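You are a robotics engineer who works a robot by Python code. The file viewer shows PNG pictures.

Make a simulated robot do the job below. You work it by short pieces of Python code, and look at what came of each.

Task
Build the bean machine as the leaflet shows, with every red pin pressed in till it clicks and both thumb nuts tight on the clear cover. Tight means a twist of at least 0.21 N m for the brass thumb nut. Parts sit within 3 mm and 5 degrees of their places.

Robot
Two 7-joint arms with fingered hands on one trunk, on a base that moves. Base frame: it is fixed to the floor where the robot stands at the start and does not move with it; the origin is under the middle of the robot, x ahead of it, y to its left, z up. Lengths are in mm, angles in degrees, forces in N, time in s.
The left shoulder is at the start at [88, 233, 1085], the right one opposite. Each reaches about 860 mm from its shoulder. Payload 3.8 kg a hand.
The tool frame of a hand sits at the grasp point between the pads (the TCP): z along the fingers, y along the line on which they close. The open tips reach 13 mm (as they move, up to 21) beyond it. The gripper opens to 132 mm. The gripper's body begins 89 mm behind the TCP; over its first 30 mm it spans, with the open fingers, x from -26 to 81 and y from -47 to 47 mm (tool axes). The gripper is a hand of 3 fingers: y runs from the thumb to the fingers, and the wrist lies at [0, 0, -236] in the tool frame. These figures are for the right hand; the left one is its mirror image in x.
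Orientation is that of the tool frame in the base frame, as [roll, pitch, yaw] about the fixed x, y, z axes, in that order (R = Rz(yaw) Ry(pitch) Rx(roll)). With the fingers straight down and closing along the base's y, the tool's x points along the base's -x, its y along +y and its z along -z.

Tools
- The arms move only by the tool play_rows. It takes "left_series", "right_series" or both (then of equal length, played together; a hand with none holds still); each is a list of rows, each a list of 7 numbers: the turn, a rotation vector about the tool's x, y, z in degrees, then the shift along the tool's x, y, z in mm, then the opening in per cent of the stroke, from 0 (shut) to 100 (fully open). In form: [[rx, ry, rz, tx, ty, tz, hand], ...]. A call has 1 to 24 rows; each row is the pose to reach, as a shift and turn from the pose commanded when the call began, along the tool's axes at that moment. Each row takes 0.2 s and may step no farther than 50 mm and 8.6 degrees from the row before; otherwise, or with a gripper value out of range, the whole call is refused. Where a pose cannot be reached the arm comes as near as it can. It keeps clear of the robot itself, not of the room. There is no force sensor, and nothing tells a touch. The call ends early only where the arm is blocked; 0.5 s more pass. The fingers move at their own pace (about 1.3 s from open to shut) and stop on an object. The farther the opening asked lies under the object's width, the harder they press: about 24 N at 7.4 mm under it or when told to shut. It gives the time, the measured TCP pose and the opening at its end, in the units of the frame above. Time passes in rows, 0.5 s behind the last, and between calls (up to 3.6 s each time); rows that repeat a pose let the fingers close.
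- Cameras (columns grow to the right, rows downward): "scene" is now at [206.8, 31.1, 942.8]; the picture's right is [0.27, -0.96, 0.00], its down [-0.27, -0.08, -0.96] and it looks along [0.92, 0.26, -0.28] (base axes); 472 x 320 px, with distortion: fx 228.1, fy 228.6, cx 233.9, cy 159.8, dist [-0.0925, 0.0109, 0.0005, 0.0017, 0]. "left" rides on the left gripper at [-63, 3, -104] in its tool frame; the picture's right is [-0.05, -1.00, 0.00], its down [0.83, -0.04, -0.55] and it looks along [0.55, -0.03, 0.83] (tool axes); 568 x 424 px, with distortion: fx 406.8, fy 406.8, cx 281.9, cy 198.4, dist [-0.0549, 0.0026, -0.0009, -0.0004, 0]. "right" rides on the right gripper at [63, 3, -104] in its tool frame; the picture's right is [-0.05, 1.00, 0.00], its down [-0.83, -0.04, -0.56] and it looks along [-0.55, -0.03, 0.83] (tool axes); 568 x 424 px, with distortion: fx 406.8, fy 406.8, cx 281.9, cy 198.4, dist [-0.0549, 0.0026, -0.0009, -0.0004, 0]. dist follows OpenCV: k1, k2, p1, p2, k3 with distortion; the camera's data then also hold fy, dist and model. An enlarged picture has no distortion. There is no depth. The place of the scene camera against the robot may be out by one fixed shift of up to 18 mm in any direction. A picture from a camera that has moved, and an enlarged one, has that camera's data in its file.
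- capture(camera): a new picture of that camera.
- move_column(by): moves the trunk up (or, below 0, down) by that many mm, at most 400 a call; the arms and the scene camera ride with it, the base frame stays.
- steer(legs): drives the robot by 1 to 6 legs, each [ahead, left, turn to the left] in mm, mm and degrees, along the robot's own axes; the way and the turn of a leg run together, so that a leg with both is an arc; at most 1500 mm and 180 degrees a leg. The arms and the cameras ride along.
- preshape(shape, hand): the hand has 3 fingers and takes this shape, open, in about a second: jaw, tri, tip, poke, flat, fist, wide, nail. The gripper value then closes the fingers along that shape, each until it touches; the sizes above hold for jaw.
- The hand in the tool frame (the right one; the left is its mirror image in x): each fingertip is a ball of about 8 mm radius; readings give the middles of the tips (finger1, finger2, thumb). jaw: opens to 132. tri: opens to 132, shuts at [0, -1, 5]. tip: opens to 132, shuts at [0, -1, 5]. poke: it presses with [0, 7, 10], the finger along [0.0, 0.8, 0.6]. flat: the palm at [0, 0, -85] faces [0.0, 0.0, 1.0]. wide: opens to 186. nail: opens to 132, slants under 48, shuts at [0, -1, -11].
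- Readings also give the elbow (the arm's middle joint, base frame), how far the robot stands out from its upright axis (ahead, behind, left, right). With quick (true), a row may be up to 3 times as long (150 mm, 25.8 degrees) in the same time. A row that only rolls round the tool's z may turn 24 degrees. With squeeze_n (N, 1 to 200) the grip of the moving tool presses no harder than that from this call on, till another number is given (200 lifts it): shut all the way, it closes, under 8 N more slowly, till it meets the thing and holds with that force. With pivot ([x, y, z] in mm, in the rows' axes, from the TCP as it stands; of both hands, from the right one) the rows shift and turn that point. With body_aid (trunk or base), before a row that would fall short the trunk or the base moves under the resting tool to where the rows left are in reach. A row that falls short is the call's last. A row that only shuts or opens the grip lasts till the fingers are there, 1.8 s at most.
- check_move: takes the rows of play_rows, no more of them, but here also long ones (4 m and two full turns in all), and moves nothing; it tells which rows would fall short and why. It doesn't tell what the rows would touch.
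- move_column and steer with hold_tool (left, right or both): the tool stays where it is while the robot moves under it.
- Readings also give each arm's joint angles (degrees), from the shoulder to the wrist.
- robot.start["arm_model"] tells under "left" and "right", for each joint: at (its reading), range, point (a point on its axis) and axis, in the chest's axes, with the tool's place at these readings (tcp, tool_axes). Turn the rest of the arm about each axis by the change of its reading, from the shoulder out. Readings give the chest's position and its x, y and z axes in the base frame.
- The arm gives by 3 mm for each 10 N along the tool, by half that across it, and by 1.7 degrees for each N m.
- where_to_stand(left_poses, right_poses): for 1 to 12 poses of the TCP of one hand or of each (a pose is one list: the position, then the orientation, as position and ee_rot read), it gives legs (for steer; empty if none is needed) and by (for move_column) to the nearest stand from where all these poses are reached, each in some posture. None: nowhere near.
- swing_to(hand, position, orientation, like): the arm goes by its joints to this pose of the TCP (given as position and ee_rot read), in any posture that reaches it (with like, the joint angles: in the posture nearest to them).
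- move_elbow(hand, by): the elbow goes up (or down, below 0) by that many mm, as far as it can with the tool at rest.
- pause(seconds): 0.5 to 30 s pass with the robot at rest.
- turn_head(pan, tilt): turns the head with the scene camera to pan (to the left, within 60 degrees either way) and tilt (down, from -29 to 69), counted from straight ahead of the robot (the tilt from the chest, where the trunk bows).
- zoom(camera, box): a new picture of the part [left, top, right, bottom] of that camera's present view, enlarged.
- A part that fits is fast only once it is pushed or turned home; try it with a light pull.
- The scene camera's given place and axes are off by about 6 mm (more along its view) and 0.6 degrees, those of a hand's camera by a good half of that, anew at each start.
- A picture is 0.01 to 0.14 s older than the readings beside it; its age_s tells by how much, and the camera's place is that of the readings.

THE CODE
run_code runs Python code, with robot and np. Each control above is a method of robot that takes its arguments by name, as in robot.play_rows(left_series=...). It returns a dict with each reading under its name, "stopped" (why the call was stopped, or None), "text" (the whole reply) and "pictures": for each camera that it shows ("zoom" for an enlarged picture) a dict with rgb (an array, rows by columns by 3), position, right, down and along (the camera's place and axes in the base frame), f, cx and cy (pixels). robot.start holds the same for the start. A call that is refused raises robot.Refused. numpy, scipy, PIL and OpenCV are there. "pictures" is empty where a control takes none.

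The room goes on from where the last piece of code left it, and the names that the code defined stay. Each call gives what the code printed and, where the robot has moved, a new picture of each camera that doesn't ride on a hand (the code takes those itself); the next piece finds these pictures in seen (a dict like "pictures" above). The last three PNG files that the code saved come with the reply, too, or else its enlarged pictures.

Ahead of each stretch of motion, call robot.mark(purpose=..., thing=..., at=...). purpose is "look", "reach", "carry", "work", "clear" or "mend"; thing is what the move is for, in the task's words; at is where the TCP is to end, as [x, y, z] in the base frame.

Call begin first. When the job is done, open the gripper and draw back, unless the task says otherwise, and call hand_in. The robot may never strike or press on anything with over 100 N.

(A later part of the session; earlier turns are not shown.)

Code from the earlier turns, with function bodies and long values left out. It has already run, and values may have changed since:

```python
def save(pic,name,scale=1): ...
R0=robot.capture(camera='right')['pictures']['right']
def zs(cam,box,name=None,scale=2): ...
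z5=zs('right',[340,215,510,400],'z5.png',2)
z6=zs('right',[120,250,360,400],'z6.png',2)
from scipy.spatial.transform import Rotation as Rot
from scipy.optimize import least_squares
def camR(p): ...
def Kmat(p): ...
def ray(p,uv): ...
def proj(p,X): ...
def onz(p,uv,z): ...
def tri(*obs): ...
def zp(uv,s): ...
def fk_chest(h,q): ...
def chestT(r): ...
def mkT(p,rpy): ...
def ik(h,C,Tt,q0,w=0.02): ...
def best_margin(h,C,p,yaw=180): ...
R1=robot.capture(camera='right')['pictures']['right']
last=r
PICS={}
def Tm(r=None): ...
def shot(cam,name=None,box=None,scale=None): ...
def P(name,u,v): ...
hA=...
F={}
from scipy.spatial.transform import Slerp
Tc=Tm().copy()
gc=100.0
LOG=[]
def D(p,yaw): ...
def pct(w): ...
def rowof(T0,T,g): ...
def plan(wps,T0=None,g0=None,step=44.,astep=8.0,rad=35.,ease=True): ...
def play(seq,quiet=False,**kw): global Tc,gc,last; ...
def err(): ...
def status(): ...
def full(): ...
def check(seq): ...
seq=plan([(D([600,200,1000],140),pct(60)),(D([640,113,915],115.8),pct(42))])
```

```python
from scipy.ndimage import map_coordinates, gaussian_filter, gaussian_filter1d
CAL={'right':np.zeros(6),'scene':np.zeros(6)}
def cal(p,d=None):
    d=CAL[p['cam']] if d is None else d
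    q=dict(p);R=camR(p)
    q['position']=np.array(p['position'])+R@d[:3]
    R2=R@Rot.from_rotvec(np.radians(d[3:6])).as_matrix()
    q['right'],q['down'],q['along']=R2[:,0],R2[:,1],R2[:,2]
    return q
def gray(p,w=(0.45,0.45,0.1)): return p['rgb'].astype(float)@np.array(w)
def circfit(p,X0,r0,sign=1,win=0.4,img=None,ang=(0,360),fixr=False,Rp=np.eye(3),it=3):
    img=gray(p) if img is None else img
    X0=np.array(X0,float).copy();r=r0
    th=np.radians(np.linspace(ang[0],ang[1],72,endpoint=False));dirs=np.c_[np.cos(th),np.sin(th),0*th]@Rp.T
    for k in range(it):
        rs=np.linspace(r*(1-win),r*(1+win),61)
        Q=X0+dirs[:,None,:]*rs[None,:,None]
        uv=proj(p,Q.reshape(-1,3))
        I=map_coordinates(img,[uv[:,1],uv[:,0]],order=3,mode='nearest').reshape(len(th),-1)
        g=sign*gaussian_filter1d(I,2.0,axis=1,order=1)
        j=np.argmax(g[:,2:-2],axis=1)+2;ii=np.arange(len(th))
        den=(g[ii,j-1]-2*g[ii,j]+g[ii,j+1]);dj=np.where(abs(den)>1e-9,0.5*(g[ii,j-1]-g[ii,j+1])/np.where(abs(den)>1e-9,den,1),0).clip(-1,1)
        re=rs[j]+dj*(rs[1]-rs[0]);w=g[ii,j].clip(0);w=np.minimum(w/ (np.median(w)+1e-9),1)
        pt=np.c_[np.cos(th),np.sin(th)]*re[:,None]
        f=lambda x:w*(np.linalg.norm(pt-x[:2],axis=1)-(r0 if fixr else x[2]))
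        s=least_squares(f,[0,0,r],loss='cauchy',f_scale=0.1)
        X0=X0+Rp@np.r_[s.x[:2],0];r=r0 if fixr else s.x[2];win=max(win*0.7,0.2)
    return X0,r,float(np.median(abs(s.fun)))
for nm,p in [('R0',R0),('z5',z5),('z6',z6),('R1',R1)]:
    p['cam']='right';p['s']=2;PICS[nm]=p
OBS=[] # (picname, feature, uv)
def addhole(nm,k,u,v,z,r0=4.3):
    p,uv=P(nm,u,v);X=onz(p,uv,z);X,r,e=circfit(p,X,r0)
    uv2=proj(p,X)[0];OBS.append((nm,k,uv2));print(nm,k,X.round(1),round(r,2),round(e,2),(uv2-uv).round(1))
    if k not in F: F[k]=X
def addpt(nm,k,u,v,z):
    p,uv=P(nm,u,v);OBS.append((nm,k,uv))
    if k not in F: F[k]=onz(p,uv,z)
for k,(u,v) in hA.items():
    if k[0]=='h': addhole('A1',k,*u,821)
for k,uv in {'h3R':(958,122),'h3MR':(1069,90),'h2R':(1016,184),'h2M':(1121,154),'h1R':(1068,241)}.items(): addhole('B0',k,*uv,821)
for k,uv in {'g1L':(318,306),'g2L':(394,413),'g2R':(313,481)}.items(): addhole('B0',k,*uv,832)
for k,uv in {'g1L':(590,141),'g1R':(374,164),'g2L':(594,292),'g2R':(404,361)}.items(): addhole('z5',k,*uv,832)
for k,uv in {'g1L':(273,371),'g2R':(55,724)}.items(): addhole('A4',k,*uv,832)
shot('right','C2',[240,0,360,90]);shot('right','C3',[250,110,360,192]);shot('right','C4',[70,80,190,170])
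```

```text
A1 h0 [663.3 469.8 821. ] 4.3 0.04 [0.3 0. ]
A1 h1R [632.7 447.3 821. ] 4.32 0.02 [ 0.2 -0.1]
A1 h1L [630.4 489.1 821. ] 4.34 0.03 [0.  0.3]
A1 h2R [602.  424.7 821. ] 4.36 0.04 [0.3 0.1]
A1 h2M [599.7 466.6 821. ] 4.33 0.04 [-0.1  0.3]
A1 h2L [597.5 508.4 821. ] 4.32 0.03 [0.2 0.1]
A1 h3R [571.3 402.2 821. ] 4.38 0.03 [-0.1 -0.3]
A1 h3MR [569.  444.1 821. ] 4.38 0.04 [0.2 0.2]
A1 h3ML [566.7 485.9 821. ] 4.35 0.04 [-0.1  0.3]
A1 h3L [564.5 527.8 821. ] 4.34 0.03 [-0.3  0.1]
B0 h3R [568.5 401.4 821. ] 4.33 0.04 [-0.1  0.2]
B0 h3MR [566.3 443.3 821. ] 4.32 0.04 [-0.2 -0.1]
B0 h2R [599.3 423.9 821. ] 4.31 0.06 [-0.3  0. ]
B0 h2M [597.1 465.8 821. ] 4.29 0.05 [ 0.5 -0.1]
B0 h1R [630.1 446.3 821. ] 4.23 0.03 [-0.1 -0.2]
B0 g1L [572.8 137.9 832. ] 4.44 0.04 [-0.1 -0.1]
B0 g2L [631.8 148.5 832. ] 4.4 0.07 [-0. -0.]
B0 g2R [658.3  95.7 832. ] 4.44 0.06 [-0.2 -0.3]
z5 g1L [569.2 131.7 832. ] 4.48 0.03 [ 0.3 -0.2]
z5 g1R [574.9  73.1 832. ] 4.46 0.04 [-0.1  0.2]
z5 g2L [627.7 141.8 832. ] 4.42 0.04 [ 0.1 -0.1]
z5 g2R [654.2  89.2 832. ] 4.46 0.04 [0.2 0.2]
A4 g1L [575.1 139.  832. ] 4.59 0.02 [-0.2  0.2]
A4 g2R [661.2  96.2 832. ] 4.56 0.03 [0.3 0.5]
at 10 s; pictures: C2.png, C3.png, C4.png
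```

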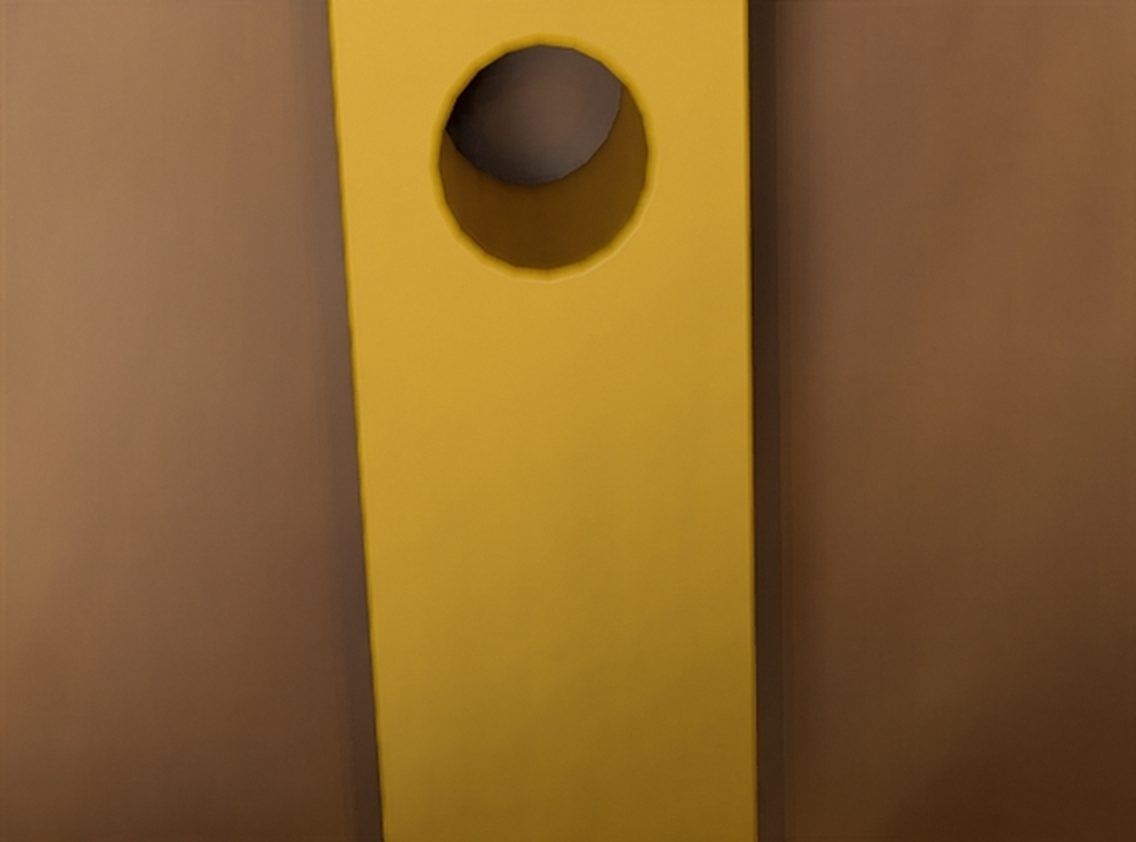

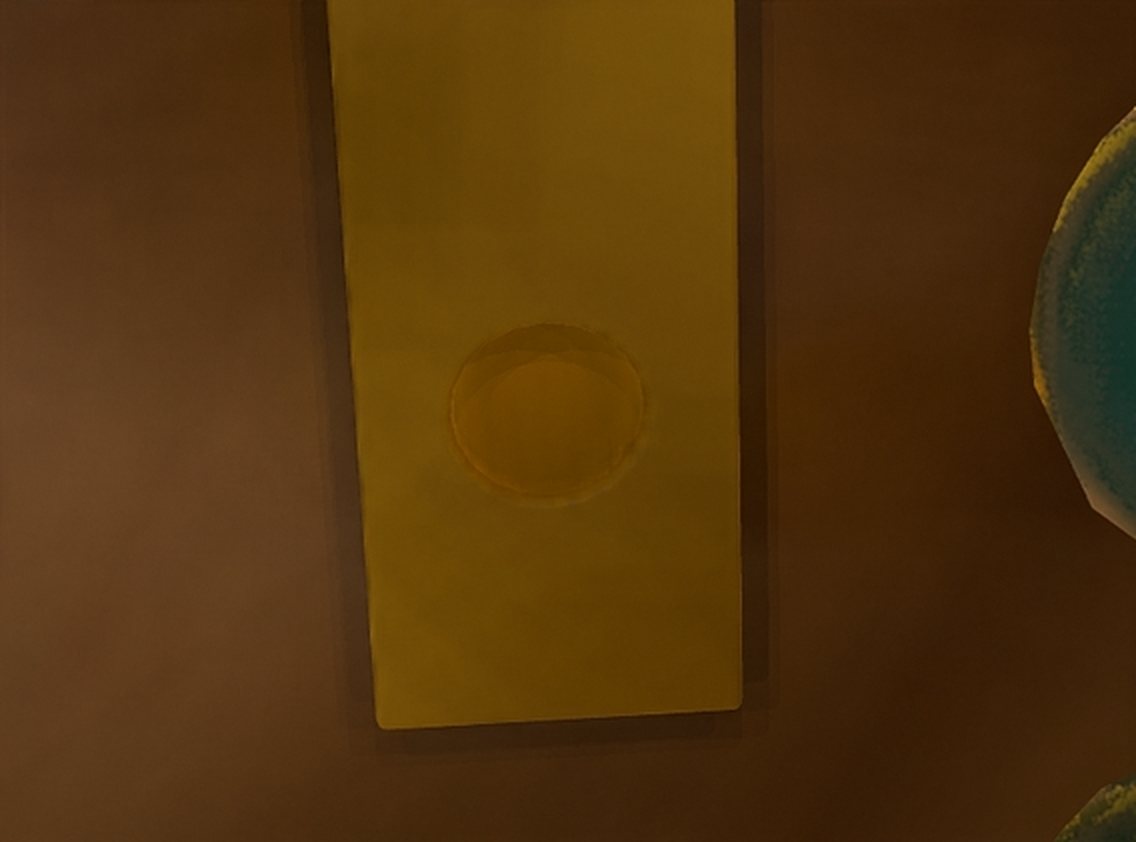

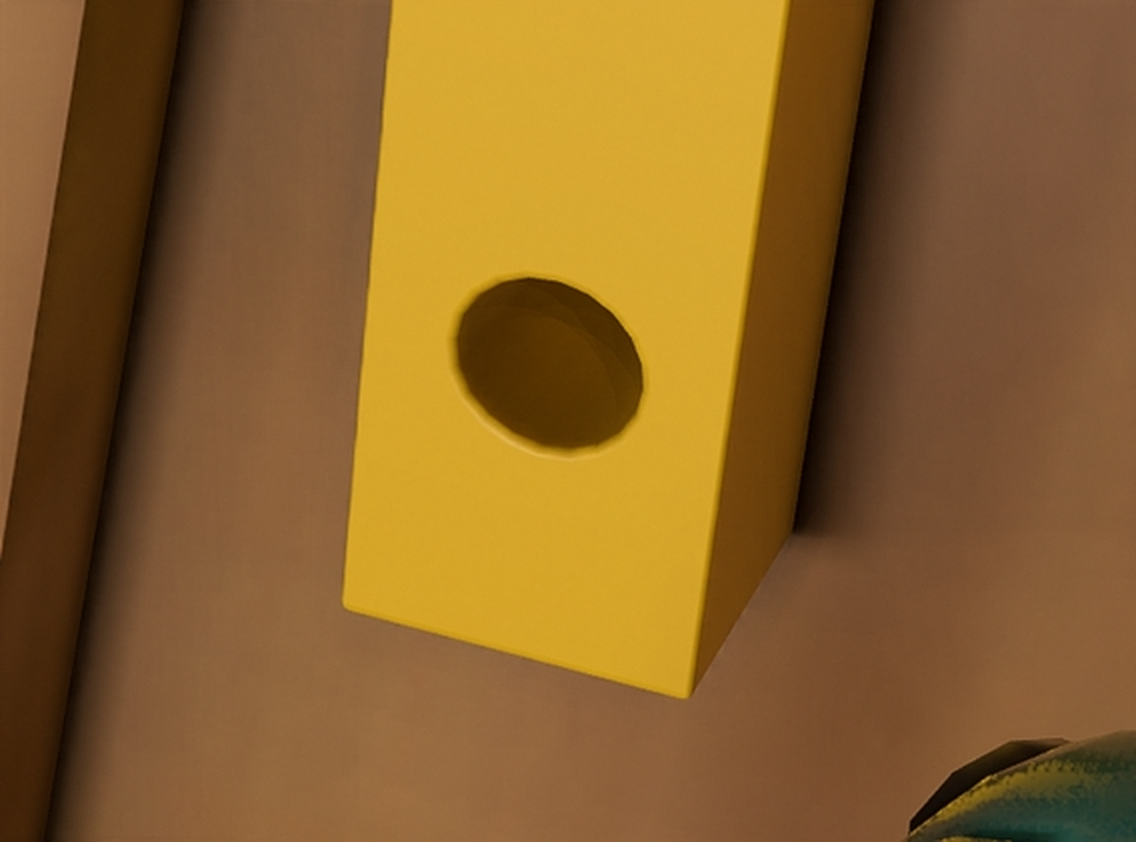

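```python
addhole('C2','g2L',544,156,832);addhole('C4','g1R',549,364,832)
addpt('C3','g2R',547,411,832)
# corners (top faces)
for nm,d in {'z5':{'g2c1':(344,362),'g2c2':(365,396),'g1c1':(313,148),'g1c2':(315,194),'g1c3':(654,110),'g1c4':(651,158),'dBn1':(587,456),'dBn2':(618,455),'dBf1':(564,605),'dBf2':(595,604),'dAn1':(867,130),'dAn2':(891,130),'dAf1':(769,327),'dAf2':(801,329),'nut1':(457,474),'nut2':(325,759),'dCn1':(324,613),'dCn2':(345,600),'dCf1':(416,717),'dCf2':(439,709),'dDa1':(722,655),'dDa2':(735,669),'dDb1':(557,757),'dDb2':(571,769)},
 'C3':{'g2c1':(378,729),'g2c2':(742,709)},'C4':{'g1c1':(343,608),'g1c2':(691,699)},
 'A4':{'g1c3':(373,342),'g1c4':(384,436),'dAn1':(671,461),'dAn2':(731,483),'dAf2':(656,818)},
 'C0':{'dBn1':(881,152),'dBn2':(904,107)},
 'B0':{'g2c1':(279,488),'g2c2':(305,507),'dBn1':(447,524),'dBn2':(466,517),'dBf1':(499,622),'dBf2':(517,619),'dAn1':(466,256),'dAn2':(490,252),'dAf1':(498,414),'dAf2':(519,412),'nut1':(407,551),'nut2':(456,736),'dCn1':(360,644),'dCn2':(369,630),'dCf1':(467,703),'dCf2':(474,691),'dDa1':(619,644),'dDa2':(634,646),'dDb1':(566,721),'dDb2':(581,723)}}.items():
    for k,uv in d.items(): addpt(nm,k,*uv,843 if k[0]=='d' else 832)
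MANUAL=set((nm,k) for nm,k,_ in OBS if not (k[0]=='h' or k in('g1L','g1R','g2L','g2R')))|{('C3','g2R')}
def grp(nm): return tuple(np.round(PICS[nm]['position'],1))
PRE={grp('z5')}
def rigid(q,d,c):
    R=Rot.from_rotvec(np.radians(d[3:6])).as_matrix();q=dict(q)
    q['position']=c+R@(q['position']-c)+d[:3]
    for k in('right','down','along'): q[k]=R@q[k]
    return q
GD={}
def ccal(nm,dc=None,dg=None):
    p=PICS[nm];q=cal(p,dc)
    dg=GD.get(grp(nm),np.zeros(6)) if dg is None else dg
    Rc=camR(p);c=np.array(p['position'])+ (Rc@TCPC if p['cam']=='right' else 0)
    return rigid(q,dg,c)
p=PICS['C0'];TCPC=camR(p).T@(p['T'][:3,3]-p['position']);print(TCPC)
def bundle(obs,sp=0.25,sr=0.08,verbose=True):
    from collections import Counter,defaultdict
    cnt=defaultdict(set)
    for nm,k,_ in obs: cnt[k].add(grp(nm))
    obs=[o for o in obs if len(cnt[o[1]])>=2]
    fs=sorted({k for _,k,_ in obs});gs=sorted({grp(nm) for nm,_,_ in obs});nms=sorted({nm for nm,_,_ in obs})
    fi={k:i for i,k in enumerate(fs)};gi={g:i for i,g in enumerate(gs)}
    by={nm:[o for o in obs if o[0]==nm] for nm in nms}
    nrm={}
    for nm in nms:
        p=PICS[nm];R=camR(p);v=np.array([R.T@ray(p,o[2])[1] for o in by[nm]]);
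        nrm[nm]=(v[:,:2]/v[:,2:],np.array([fi[o[1]] for o in by[nm]]),np.array([(0.6 if (nm,o[1]) in MANUAL else 0.25)/p['f']+1e-4 for o in by[nm]]))
    x0=np.r_[CAL['right'],CAL['scene'],np.concatenate([GD.get(g,np.zeros(6)) for g in gs]),np.concatenate([F[k] for k in fs])]
    ng=len(gs)
    def f(x):
        X=x[12+6*ng:].reshape(-1,3);res=[]
        for nm in nms:
            g=gi[grp(nm)];q=ccal(nm,x[:6] if PICS[nm]['cam']=='right' else x[6:12],x[12+6*g:18+6*g])
            n,idx,sg=nrm[nm];Xc=(X[idx]-q['position'])@np.array([q['right'],q['down'],q['along']]).T
            res.append(((Xc[:,:2]/Xc[:,2:]-n)/sg[:,None]).ravel())
        pr=[x[:3]/3,x[3:6]/0.35,x[6:9]/10,x[9:12]/0.6]
        for g in gs:
            d=x[12+6*gi[g]:18+6*gi[g]]
            pr.append(d/(np.array([6,6,1,.15,.15,.5]) if g in PRE else np.array([sp]*3+[sr]*3)))
        return np.concatenate(res+pr)
    s=least_squares(f,x0,loss='soft_l1',f_scale=2.0,x_scale='jac',max_nfev=60)
    x=s.x;CAL['right']=x[:6];CAL['scene']=x[6:12]
    for g in gs: GD[g]=x[12+6*gi[g]:18+6*gi[g]]
    for k in fs: F[k]=x[12+6*ng+3*fi[k]:15+6*ng+3*fi[k]]
    cov=np.linalg.pinv(s.jac.T@s.jac)
    print('right',x[:6],'sd',np.sqrt(np.diag(cov))[:6],'\nscene',x[6:12],'rms',np.sqrt(np.mean(s.fun**2)))
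    if verbose:
        for g in gs: print([nm for nm in nms if grp(nm)==g],GD[g])
    i=0
    for nm in nms:
        for o in by[nm]:
            if np.abs(s.fun[i:i+2]).max()>3: print(' outlier',nm,o[1],s.fun[i:i+2])
            i+=2
    return fs
fs=bundle(OBS)
for k in fs: print(k,F[k])
```

```text
C2 g2L [634.7 148.5 832. ] 4.45 0.02 [-0.3  1.6]
C4 g1R [581.5  79.8 832. ] 4.43 0.02 [0.3 0.1]
[ -2.04  -5.43 119.63]
right [ 1.21  0.22  0.08 -0.23 -0.01  0.36] sd [1.8  2.07 2.63 0.19 0.21 0.26] 
scene [0. 0. 0. 0. 0. 0.] rms 0.7103052551940892
['z5'] [-2.19  1.74  0.63  0.07 -0.06 -0.05]
['A1', 'A4'] [-0.14 -0.14  0.   -0.09  0.06 -0.06]
['B0'] [ 0.29  0.14  0.04  0.04 -0.13  0.04]
['C0', 'C2', 'C3', 'C4'] [-0.12 -0.01 -0.08  0.01  0.02  0.  ]
 outlier B0 dCn2 [-0.11  4.68]
 outlier B0 dCf2 [-0.06  3.6 ]
dAf1 [643.52 196.33 838.41]
dAf2 [644.67 205.84 838.53]
dAn1 [568.23 207.21 838.46]
dAn2 [571.4  215.93 835.22]
dBf1 [773.19 154.47 839.13]
dBf2 [773.05 164.68 839.37]
dBn1 [699.4  151.41 837.76]
dBn2 [698.45 160.99 837.94]
dCf1 [840.3  112.2  836.01]
dCf2 [832.63 119.38 837.35]
dCn1 [771.39  74.1  839.47]
dCn2 [766.71  81.17 837.75]
dDa1 [806.01 213.13 839.03]
dDa2 [814.36 219.65 838.2 ]
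dDb1 [868.04 165.79 837.31]
dDb2 [877.41 172.67 836.04]
g1L [576.9  137.5  827.72]
g1R [582.02  77.55 827.78]
g1c1 [574.71  59.97 827.9 ]
g1c2 [592.48  61.56 827.77]
g1c3 [566.98 153.74 826.97]
g1c4 [583.95 155.36 828.09]
g2L [636.91 147.67 827.71]
g2R [663.73  93.72 827.64]
g2c1 [663.14  74.83 828.01]
g2c2 [679.34  82.52 827.57]
h1R [633.96 447.92 821.92]
h2M [600.85 467.33 822.23]
h2R [603.01 425.52 821.82]
h3MR [570.1  445.05 821.82]
h3R [572.04 403.11 821.81]
nut1 [725.16 117.8  822.08]
nut2 [889.71  85.7  821.56]
at 10 s; pictures: none, as the robot has not moved
```

```python
for k,(u,v) in hA.items():
    if k[0]=='h': addpt('A2',k,*v,821)
for k,uv in {'g2L':(602,327),'g2R':(770,299),'g1L':(843,432),'nut1':(526,245),'g2c1':(852,301),'g2c2':(799,283),'dAn1':(495,383),'dAn2':(437,377),'dAf1':(384,266),'dAf2':(336,265),'dBn1':(463,213),'dBn2':(427,216),'dBf1':(336,155),'dBf2':(305,156)}.items(): addpt('A3',k,*uv,828)
MANUAL|={(nm,k) for nm,k,_ in OBS if nm in('A2','A3')}
OBS[:]=[o for o in OBS if not (o[0]=='B0' and o[1] in('dCn2','dCf2'))]
fs=bundle(OBS)
for k in ['g1L','g1R','g2L','g2R','h0','h3R','h3L','nut1']: print(k,F[k])
def vert(nm,uv,X):
    """height on the vertical through X that shows at pixel uv"""
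    q=ccal(nm);o,v=ray(q,zp(uv,PICS[nm]['s']));t=((X[:2]-o[:2])@v[:2])/(v[:2]@v[:2]);Y=o+t*v
    return Y[2],np.linalg.norm(Y[:2]-X[:2])
print('floor',vert('C4',(795,531),F['g1c2']),vert('A3',(828,378),F['g2c1']))
def play(seq,quiet=False,**kw):
    global Tc,gc,last
    for i in range(0,len(seq),24):
        part=seq[i:i+24]
        rows=[rowof(Tc,T,g) for T,g in part]
        r=robot.play_rows(right_series=rows,**kw)
        last=r; Tc=part[-1][0].copy(); gc=part[-1][1]
        LOG.append((r['t'],Tc.copy(),Tm(),gc,r['right_grip_width']))
        extra=[l for l in r['text'].split('\n') if not l.startswith(('t:','left_','right_','trunk travel','robot x','stands out','chest ','head pan','right joints allow'))]
        if r['stopped'] or extra: print('!!',r['stopped'],extra)
        if r['stopped']: raise RuntimeError('stopped')
    if not quiet: status()
    return r
c=(F['g2L']+F['g2R'])/2;d=F['g2L']-F['g2R'];yaw=np.degrees(np.arctan2(d[1],d[0]));print(c,yaw)
e,_=err()
tg=np.array([c[0],c[1],c[2]-3.0])-e*0.5
seq=plan([(D(tg+[0,0,30],yaw),pct(38)),(D(tg,yaw),pct(38))],step=30)
play(seq);full()
shot('right','D0')
```

```text
right [ 0.76  0.06  0.03 -0.27  0.03  0.38] sd [1.68 1.95 2.51 0.18 0.19 0.24] 
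scene [-8.36 -1.03  1.63 -0.14  0.17  0.59] rms 1.2517246726623166
['z5'] [-2.7   1.72  0.93  0.13 -0.07 -0.04]
['A2', 'A3'] [ 0.    0.    0.    0.01  0.   -0.01]
['A1', 'A4'] [-0.19 -0.14  0.05 -0.12  0.06 -0.05]
['B0'] [ 0.4   0.12 -0.06  0.04 -0.13  0.03]
['C0', 'C2', 'C3', 'C4'] [-0.14  0.01 -0.04  0.01  0.02  0.  ]
 outlier A3 g2c2 [-16.91  -0.5 ]
 outlier A3 dAn2 [-0.02  3.67]
 outlier z5 dAn2 [3.34 1.13]
g1L [576.61 137.68 828.41]
g1R [581.8   77.78 828.3 ]
g2L [636.49 147.72 828.56]
g2R [663.22  93.97 828.42]
h0 [665.3  470.2  821.52]
h3R [572.25 402.91 821.62]
h3L [566.6  528.92 821.52]
nut1 [724.34 118.09 823.61]
floor (np.float64(807.4594943842525), np.float64(0.08132276956825503)) (np.float64(807.8611225033833), np.float64(0.05185061917451423))
[649.86 120.85 828.49] 116.44072487328499
t 11.5 pos [650.5, 121.6, 826.7] [-179.9, -0.4, 116.4] w 37.4 err [0.8 1.4 1.6] [ 0.31  0.27 -0.04]
 tips [[10.7, 27.8, 5.0], [-11.6, 26.7, 5.1], [-0.4, -28.3, 3.9]] q [97.3, 95.8, -77.1, 115.7, 96.0, -76.0, 36.3] chest [147.6, 312.1, 1073.4] base [108.6, 298.2, 19.9]
at 12 s; pictures: scene, D0.png
```

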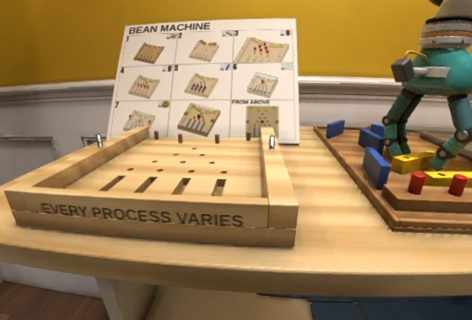

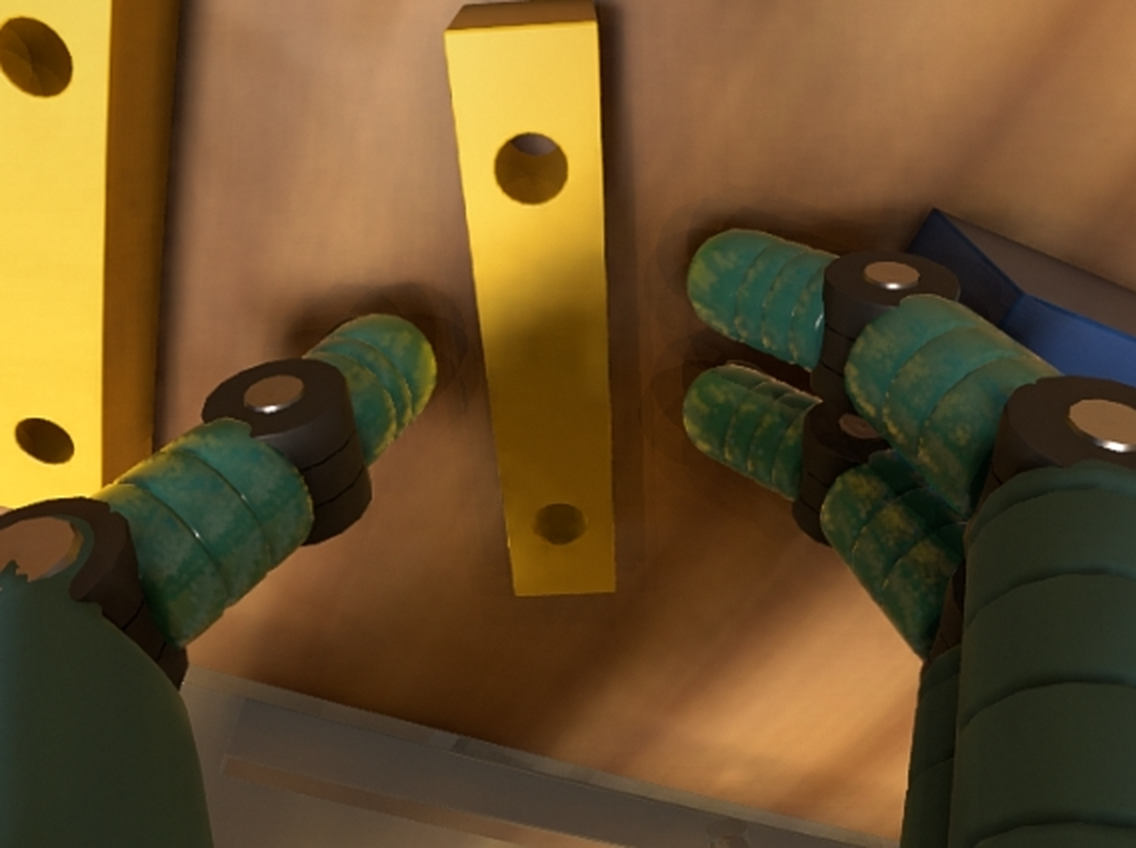

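```python
OBS[:]=[o for o in OBS if not (o[0],o[1]) in (('A3','g2c2'),('z5','dAn2'),('A3','dAn2'))]
addhole('D0','g2L',531,168,828.5);addhole('D0','g2R',560,523,828.5);addhole('D0','g1L',36,57,828.5);addhole('D0','g1R',44,441,828.5)
for k,uv in {'g2c1':(515,596),'g2c2':(616,592)}.items(): addpt('D0',k,*uv,828);MANUAL.add(('D0',k))
fs=bundle(OBS)
def intool(X,T=None):
    T=Tm() if T is None else T
    return (np.array(X)-T[:3,3])@T[:3,:3]
for k in('g2L','g2R'): print(k,F[k],intool(F[k]))
```

```text
D0 g2L [633.7 148.  828.5] 4.64 0.03 [-0.1  0.6]
D0 g2R [660.6  94.4 828.5] 4.48 0.08 [-0.6  0.3]
D0 g1L [573.2 137.4 828.5] 4.63 0.02 [-1.3  0.3]
D0 g1R [578.9  77.3 828.5] 4.59 0.04 [ 0.2 -0. ]
right [-0.05 -0.08  0.15 -0.03  0.08  0.19] sd [1.19 1.9  2.5  0.14 0.17 0.22] 
scene [-7.42 -3.    0.35 -0.53  0.08  0.55] rms 0.5862840555288374
['z5'] [ 0.17  4.21  0.56  0.05 -0.13 -0.07]
['A2', 'A3'] [ 0.    0.    0.    0.01  0.01 -0.  ]
['A1', 'A4'] [-0.14 -0.16  0.01 -0.05  0.1  -0.06]
['B0'] [ 0.3   0.16 -0.01  0.03 -0.11  0.05]
['C0', 'C2', 'C3', 'C4'] [-1.09  0.05  0.07  0.    0.08 -0.02]
['D0'] [ 0.45 -0.07 -0.1  -0.   -0.03  0.03]
g2L [634.23 148.28 829.26] [31.15 -2.72 -2.34]
g2R [660.85  95.01 829.17] [-28.4   -2.55  -2.66]
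at 12 s; pictures: none, as the robot has not moved
```

```python
for nm in ['A1','B0','C0','C2','D0']:
    p=PICS[nm];T=p['T'];R=camR(p)
    print(nm,intool(p['position'],T),np.degrees(Rot.from_matrix(T[:3,:3].T@R).as_rotvec()),p['age_s'],p['keys'])
for nm,k,uv in OBS:
    if k in('g2L','g2R','g1R','g1L') and nm in('C2','C3','C4','D0','B0','A4'): print(nm,k,onz(PICS[nm],uv,829))
p=shot('right','D1')
print(p['position'],PICS['D0']['position'])
for k,uv in {'g2L':(531,168),'g1R':(44,441)}.items():
    X=onz(p,zp(uv,2),829);print(k,circfit(p,X,4.5))
print(robot.capture(camera='right')['text'])
```

```text
A1 [  60.34    3.69 -104.11] [-26.02 -27.19  90.1 ] 0.03 ['stopped', 'text', '2.13 times; it has an f, cx and cy of its own', 'pictures']
B0 [  61.64    4.06 -103.69] [-25.83 -27.27  90.07] 0.028 ['stopped', 'text', 'taken', 'pictures']
C0 [  61.78    5.06 -102.48] [-25.99 -27.25  89.94] 0.054 ['stopped', 'text', 'taken', 'pictures']
C2 [  61.78    5.06 -102.48] [-25.99 -27.25  89.94] 0.054 ['stopped', 'text', '4.56 times; it has an f, cx and cy of its own', 'pictures']
D0 [  63.96    2.63 -102.96] [-25.98 -27.33  90.03] 0.033 ['stopped', 'text', 'taken', 'pictures']
B0 g1L [574.04 136.56 829.  ]
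B0 g2L [633.57 147.19 829.  ]
B0 g2R [660.38  93.85 829.  ]
A4 g1L [576.96 137.29 829.  ]
A4 g2R [663.69  94.21 829.  ]
C2 g2L [635.02 148.13 829.  ]
C4 g1R [580.9   78.21 829.  ]
C3 g2R [661.81  94.9  829.  ]
D0 g2L [633.68 148.17 829.  ]
D0 g2R [660.4   94.82 829.  ]
D0 g1L [573.49 137.62 829.  ]
D0 g1R [579.08  77.82 829.  ]
[624.9 179.5 930.1] [624.9 179.5 930.1]
g2L (array([633.69, 148.17, 829.  ]), np.float64(4.62051434769836), 0.026666043033457765)
g1R (array([579.08,  77.82, 829.  ]), np.float64(4.5713663982509525), 0.03831643385933288)
taken
at 12 s; pictures: D1.png
```

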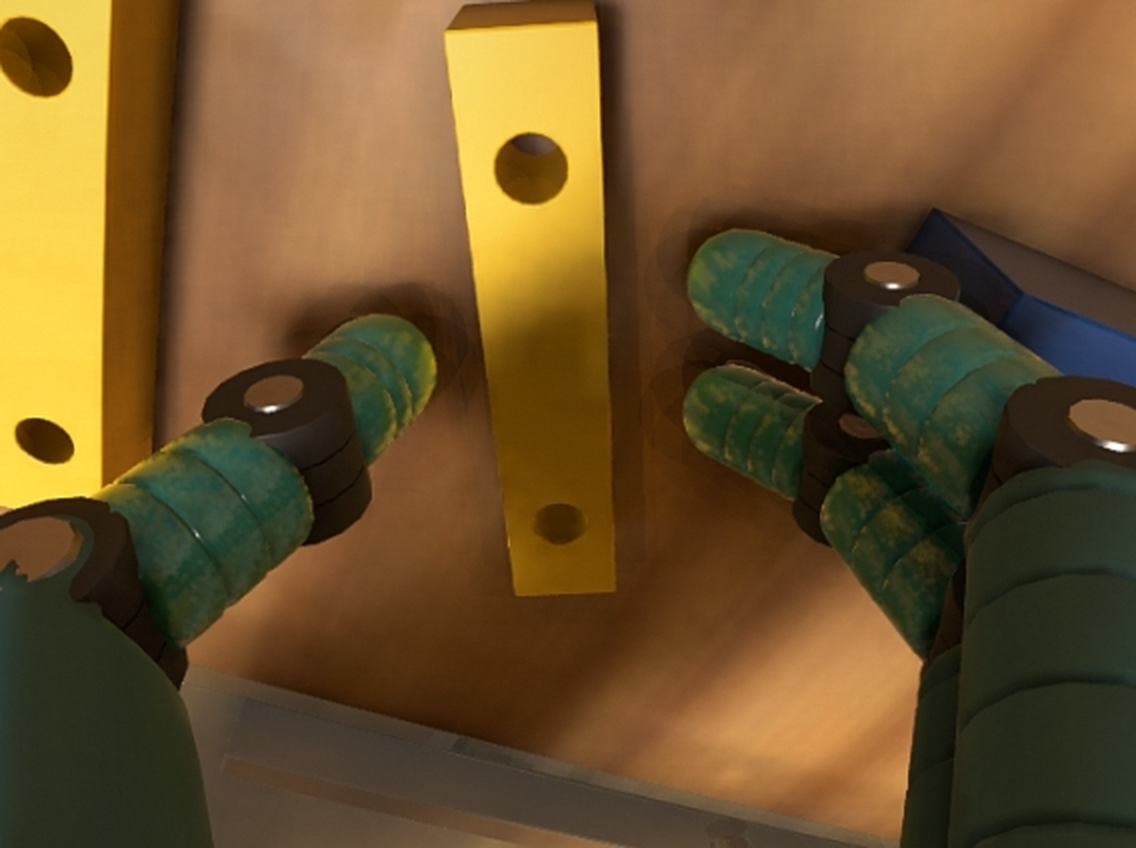

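```python
def shift(T,dx=0,dy=0,dz=0,rz=0):
    S=np.eye(4);S[:3,3]=[dx,dy,dz];S[:3,:3]=Rot.from_euler('z',rz,degrees=True).as_matrix();return T@S
def wshift(T,d):
    T=T.copy();T[:3,3]+=np.array(d,float);return T
T1=shift(Tc,0.8,-1.8,1.0)
play([(T1,pct(30)),(T1,0.)],squeeze_n=200);full()
shot('right','E0')
```

```text
t 13.3 pos [648.3, 120.4, 824.9] [179.9, -0.4, 116.5] w 15.2 err [0.6 0.2 0.8] [0.4  0.09 0.06]
 tips [[11.7, 13.9, 5.5], [-12.3, 13.7, 4.6], [-0.2, -14.7, 2.3]] q [97.0, 96.1, -77.1, 116.0, 95.8, -75.7, 36.4] chest [147.6, 312.1, 1073.4] base [108.6, 298.2, 19.9]
at 13 s; pictures: scene, E0.png
```

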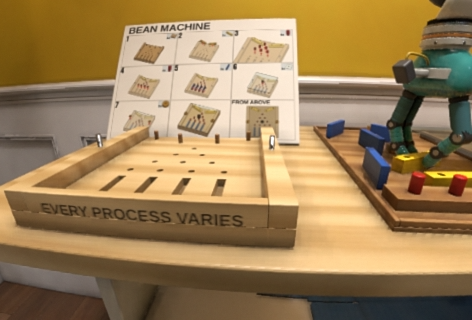

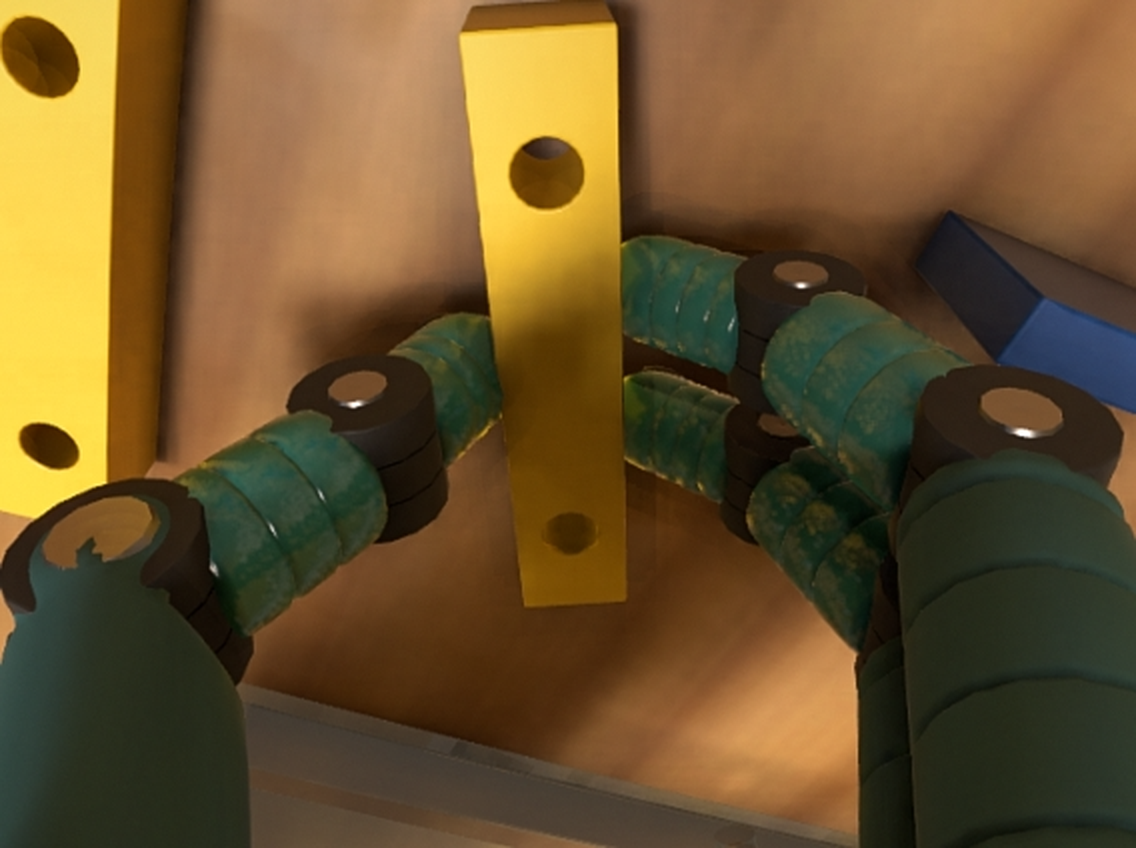

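```python
MS=[]
def mount_update(p):
    key=tuple(np.round(p['position'],1))
    if key in [m[0] for m in MS]: return
    T=p['T'];MS.append((key,intool(p['position'],T),T[:3,:3].T@camR(p)))
for nm in ['A1','B0','C0','D0','E0']: mount_update(PICS[nm])
R0['T']=mkT(robot.start['right_position'],robot.start['right_ee_rot']);mount_update(R0)
def mount():
    return np.mean([m[1] for m in MS],axis=0),Rot.from_matrix([m[2] for m in MS]).mean().as_matrix()
print(mount())
_shot=shot
def shot(cam,name=None,box=None,scale=None):
    p=_shot(cam,name,box,scale);p['Tc']=Tc.copy()
    if cam=='right': mount_update(p)
    return p
for k in ['dwRo','dwRi','dwLi','dwLo','stR','stL']:
    u,v=hA[k];F[k],e=tri((ccal('A1'),zp(u,2)),(ccal('A2'),zp(v,2.3)));print(k,F[k],e)
c=(F['dwRo']+F['dwRi'])/2;d=F['dwRi']-F['dwRo'];yw=np.degrees(np.arctan2(d[1],d[0]));print(c,yw,np.linalg.norm(d))
robot.mark(purpose='carry',thing='yellow guide onto the right pair of dowels',at=[float(c[0]),float(c[1]),839])
Tg=shift(D([c[0],c[1],905],yw),0,21,0)
play(plan([(wshift(Tc,[0,0,75]),None),(Tg,None)],rad=45));full()
shot('right','F0')
shot('scene','F1',[170,70,320,172])
```

```text
(array([  62.23,    3.47, -103.37]), array([[-0.05, -0.83, -0.55],
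       [ 1.  , -0.04, -0.03],
       [-0.  , -0.56,  0.83]]))
dwRo [722.23 382.68 838.51] [0.06, 0.06]
dwRi [696.77 436.66 838.42] [0.06, 0.06]
dwLi [693.42 504.13 838.62] [0.04, 0.04]
dwLo [713.58 560.42 837.87] [0.12, 0.12]
stR [601.76 343.55 863.42] [0.12, 0.12]
stL [589.85 588.25 863.11] [0.14, 0.14]
[709.5  409.67 838.47] 115.25234712496979 59.68590628811564
t 15.7 pos [727.1, 419.7, 905.8] [180.0, -0.1, 115.4] w 15.1 err [-1.4  1.1  0.8] [0.09 0.04 0.15]
 tips [[11.7, 13.9, 5.5], [-12.3, 13.7, 4.6], [-0.2, -13.7, 2.7]] q [117.6, 42.6, -74.8, 64.5, 95.3, -93.8, 42.4] chest [146.0, 310.7, 1075.2] base [108.6, 298.2, 19.9]
at 16 s; pictures: scene, F0.png, F1.png
```

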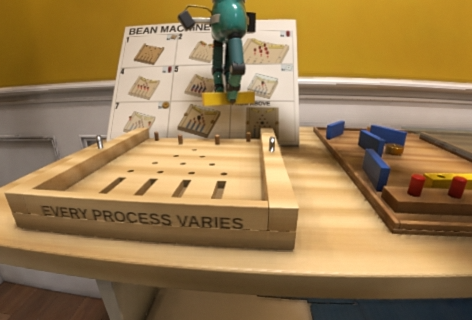

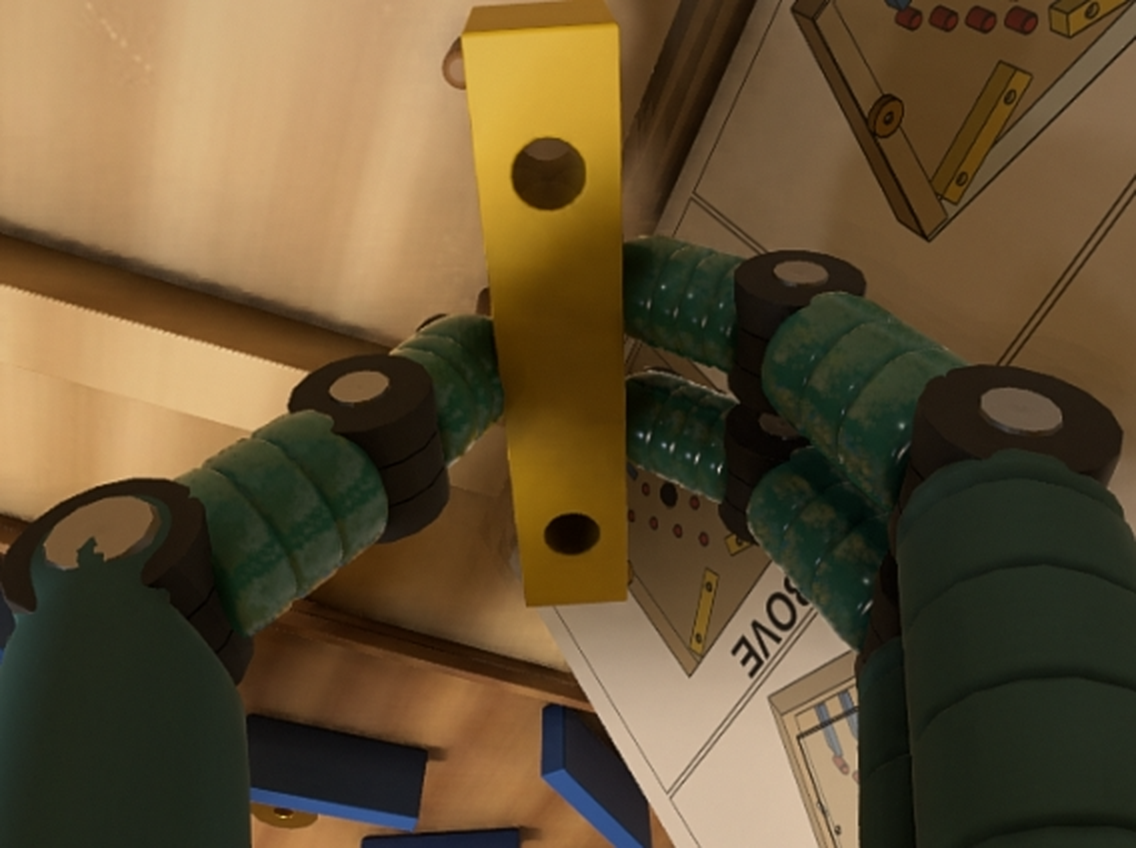

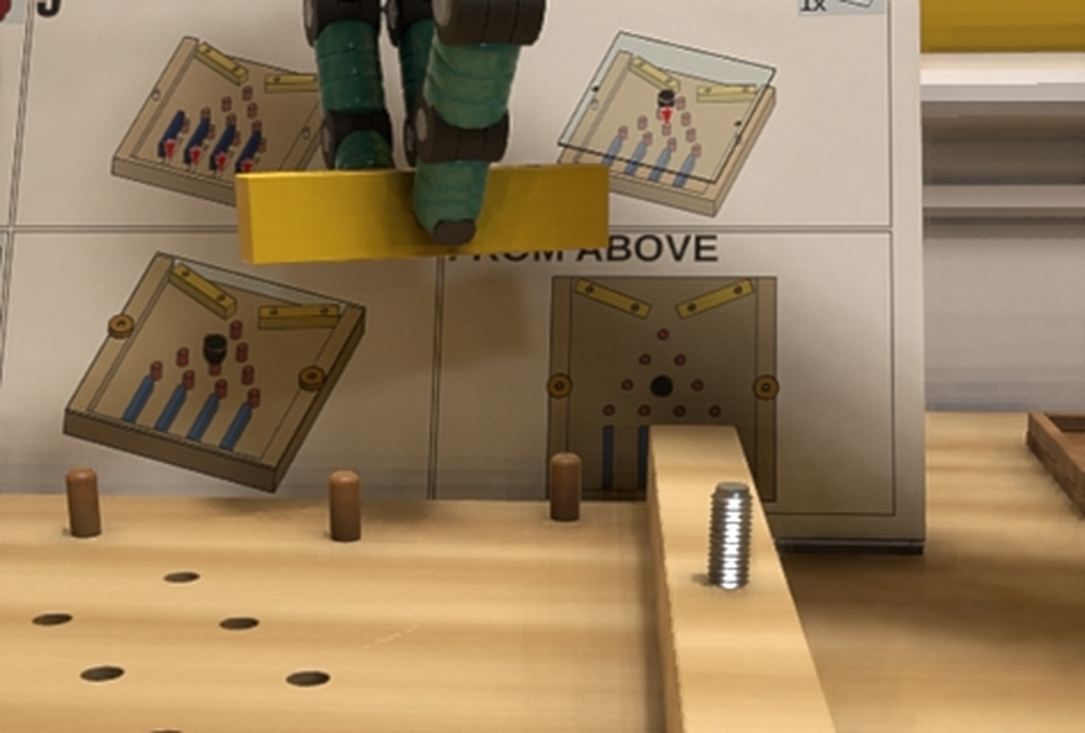

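```python
shot('right','F2',[195,0,340,108]);shot('right','F3',[205,115,300,186]);shot('right','F4',[225,230,345,320])
```

```text
at 16 s; pictures: F2.png, F3.png, F4.png
```

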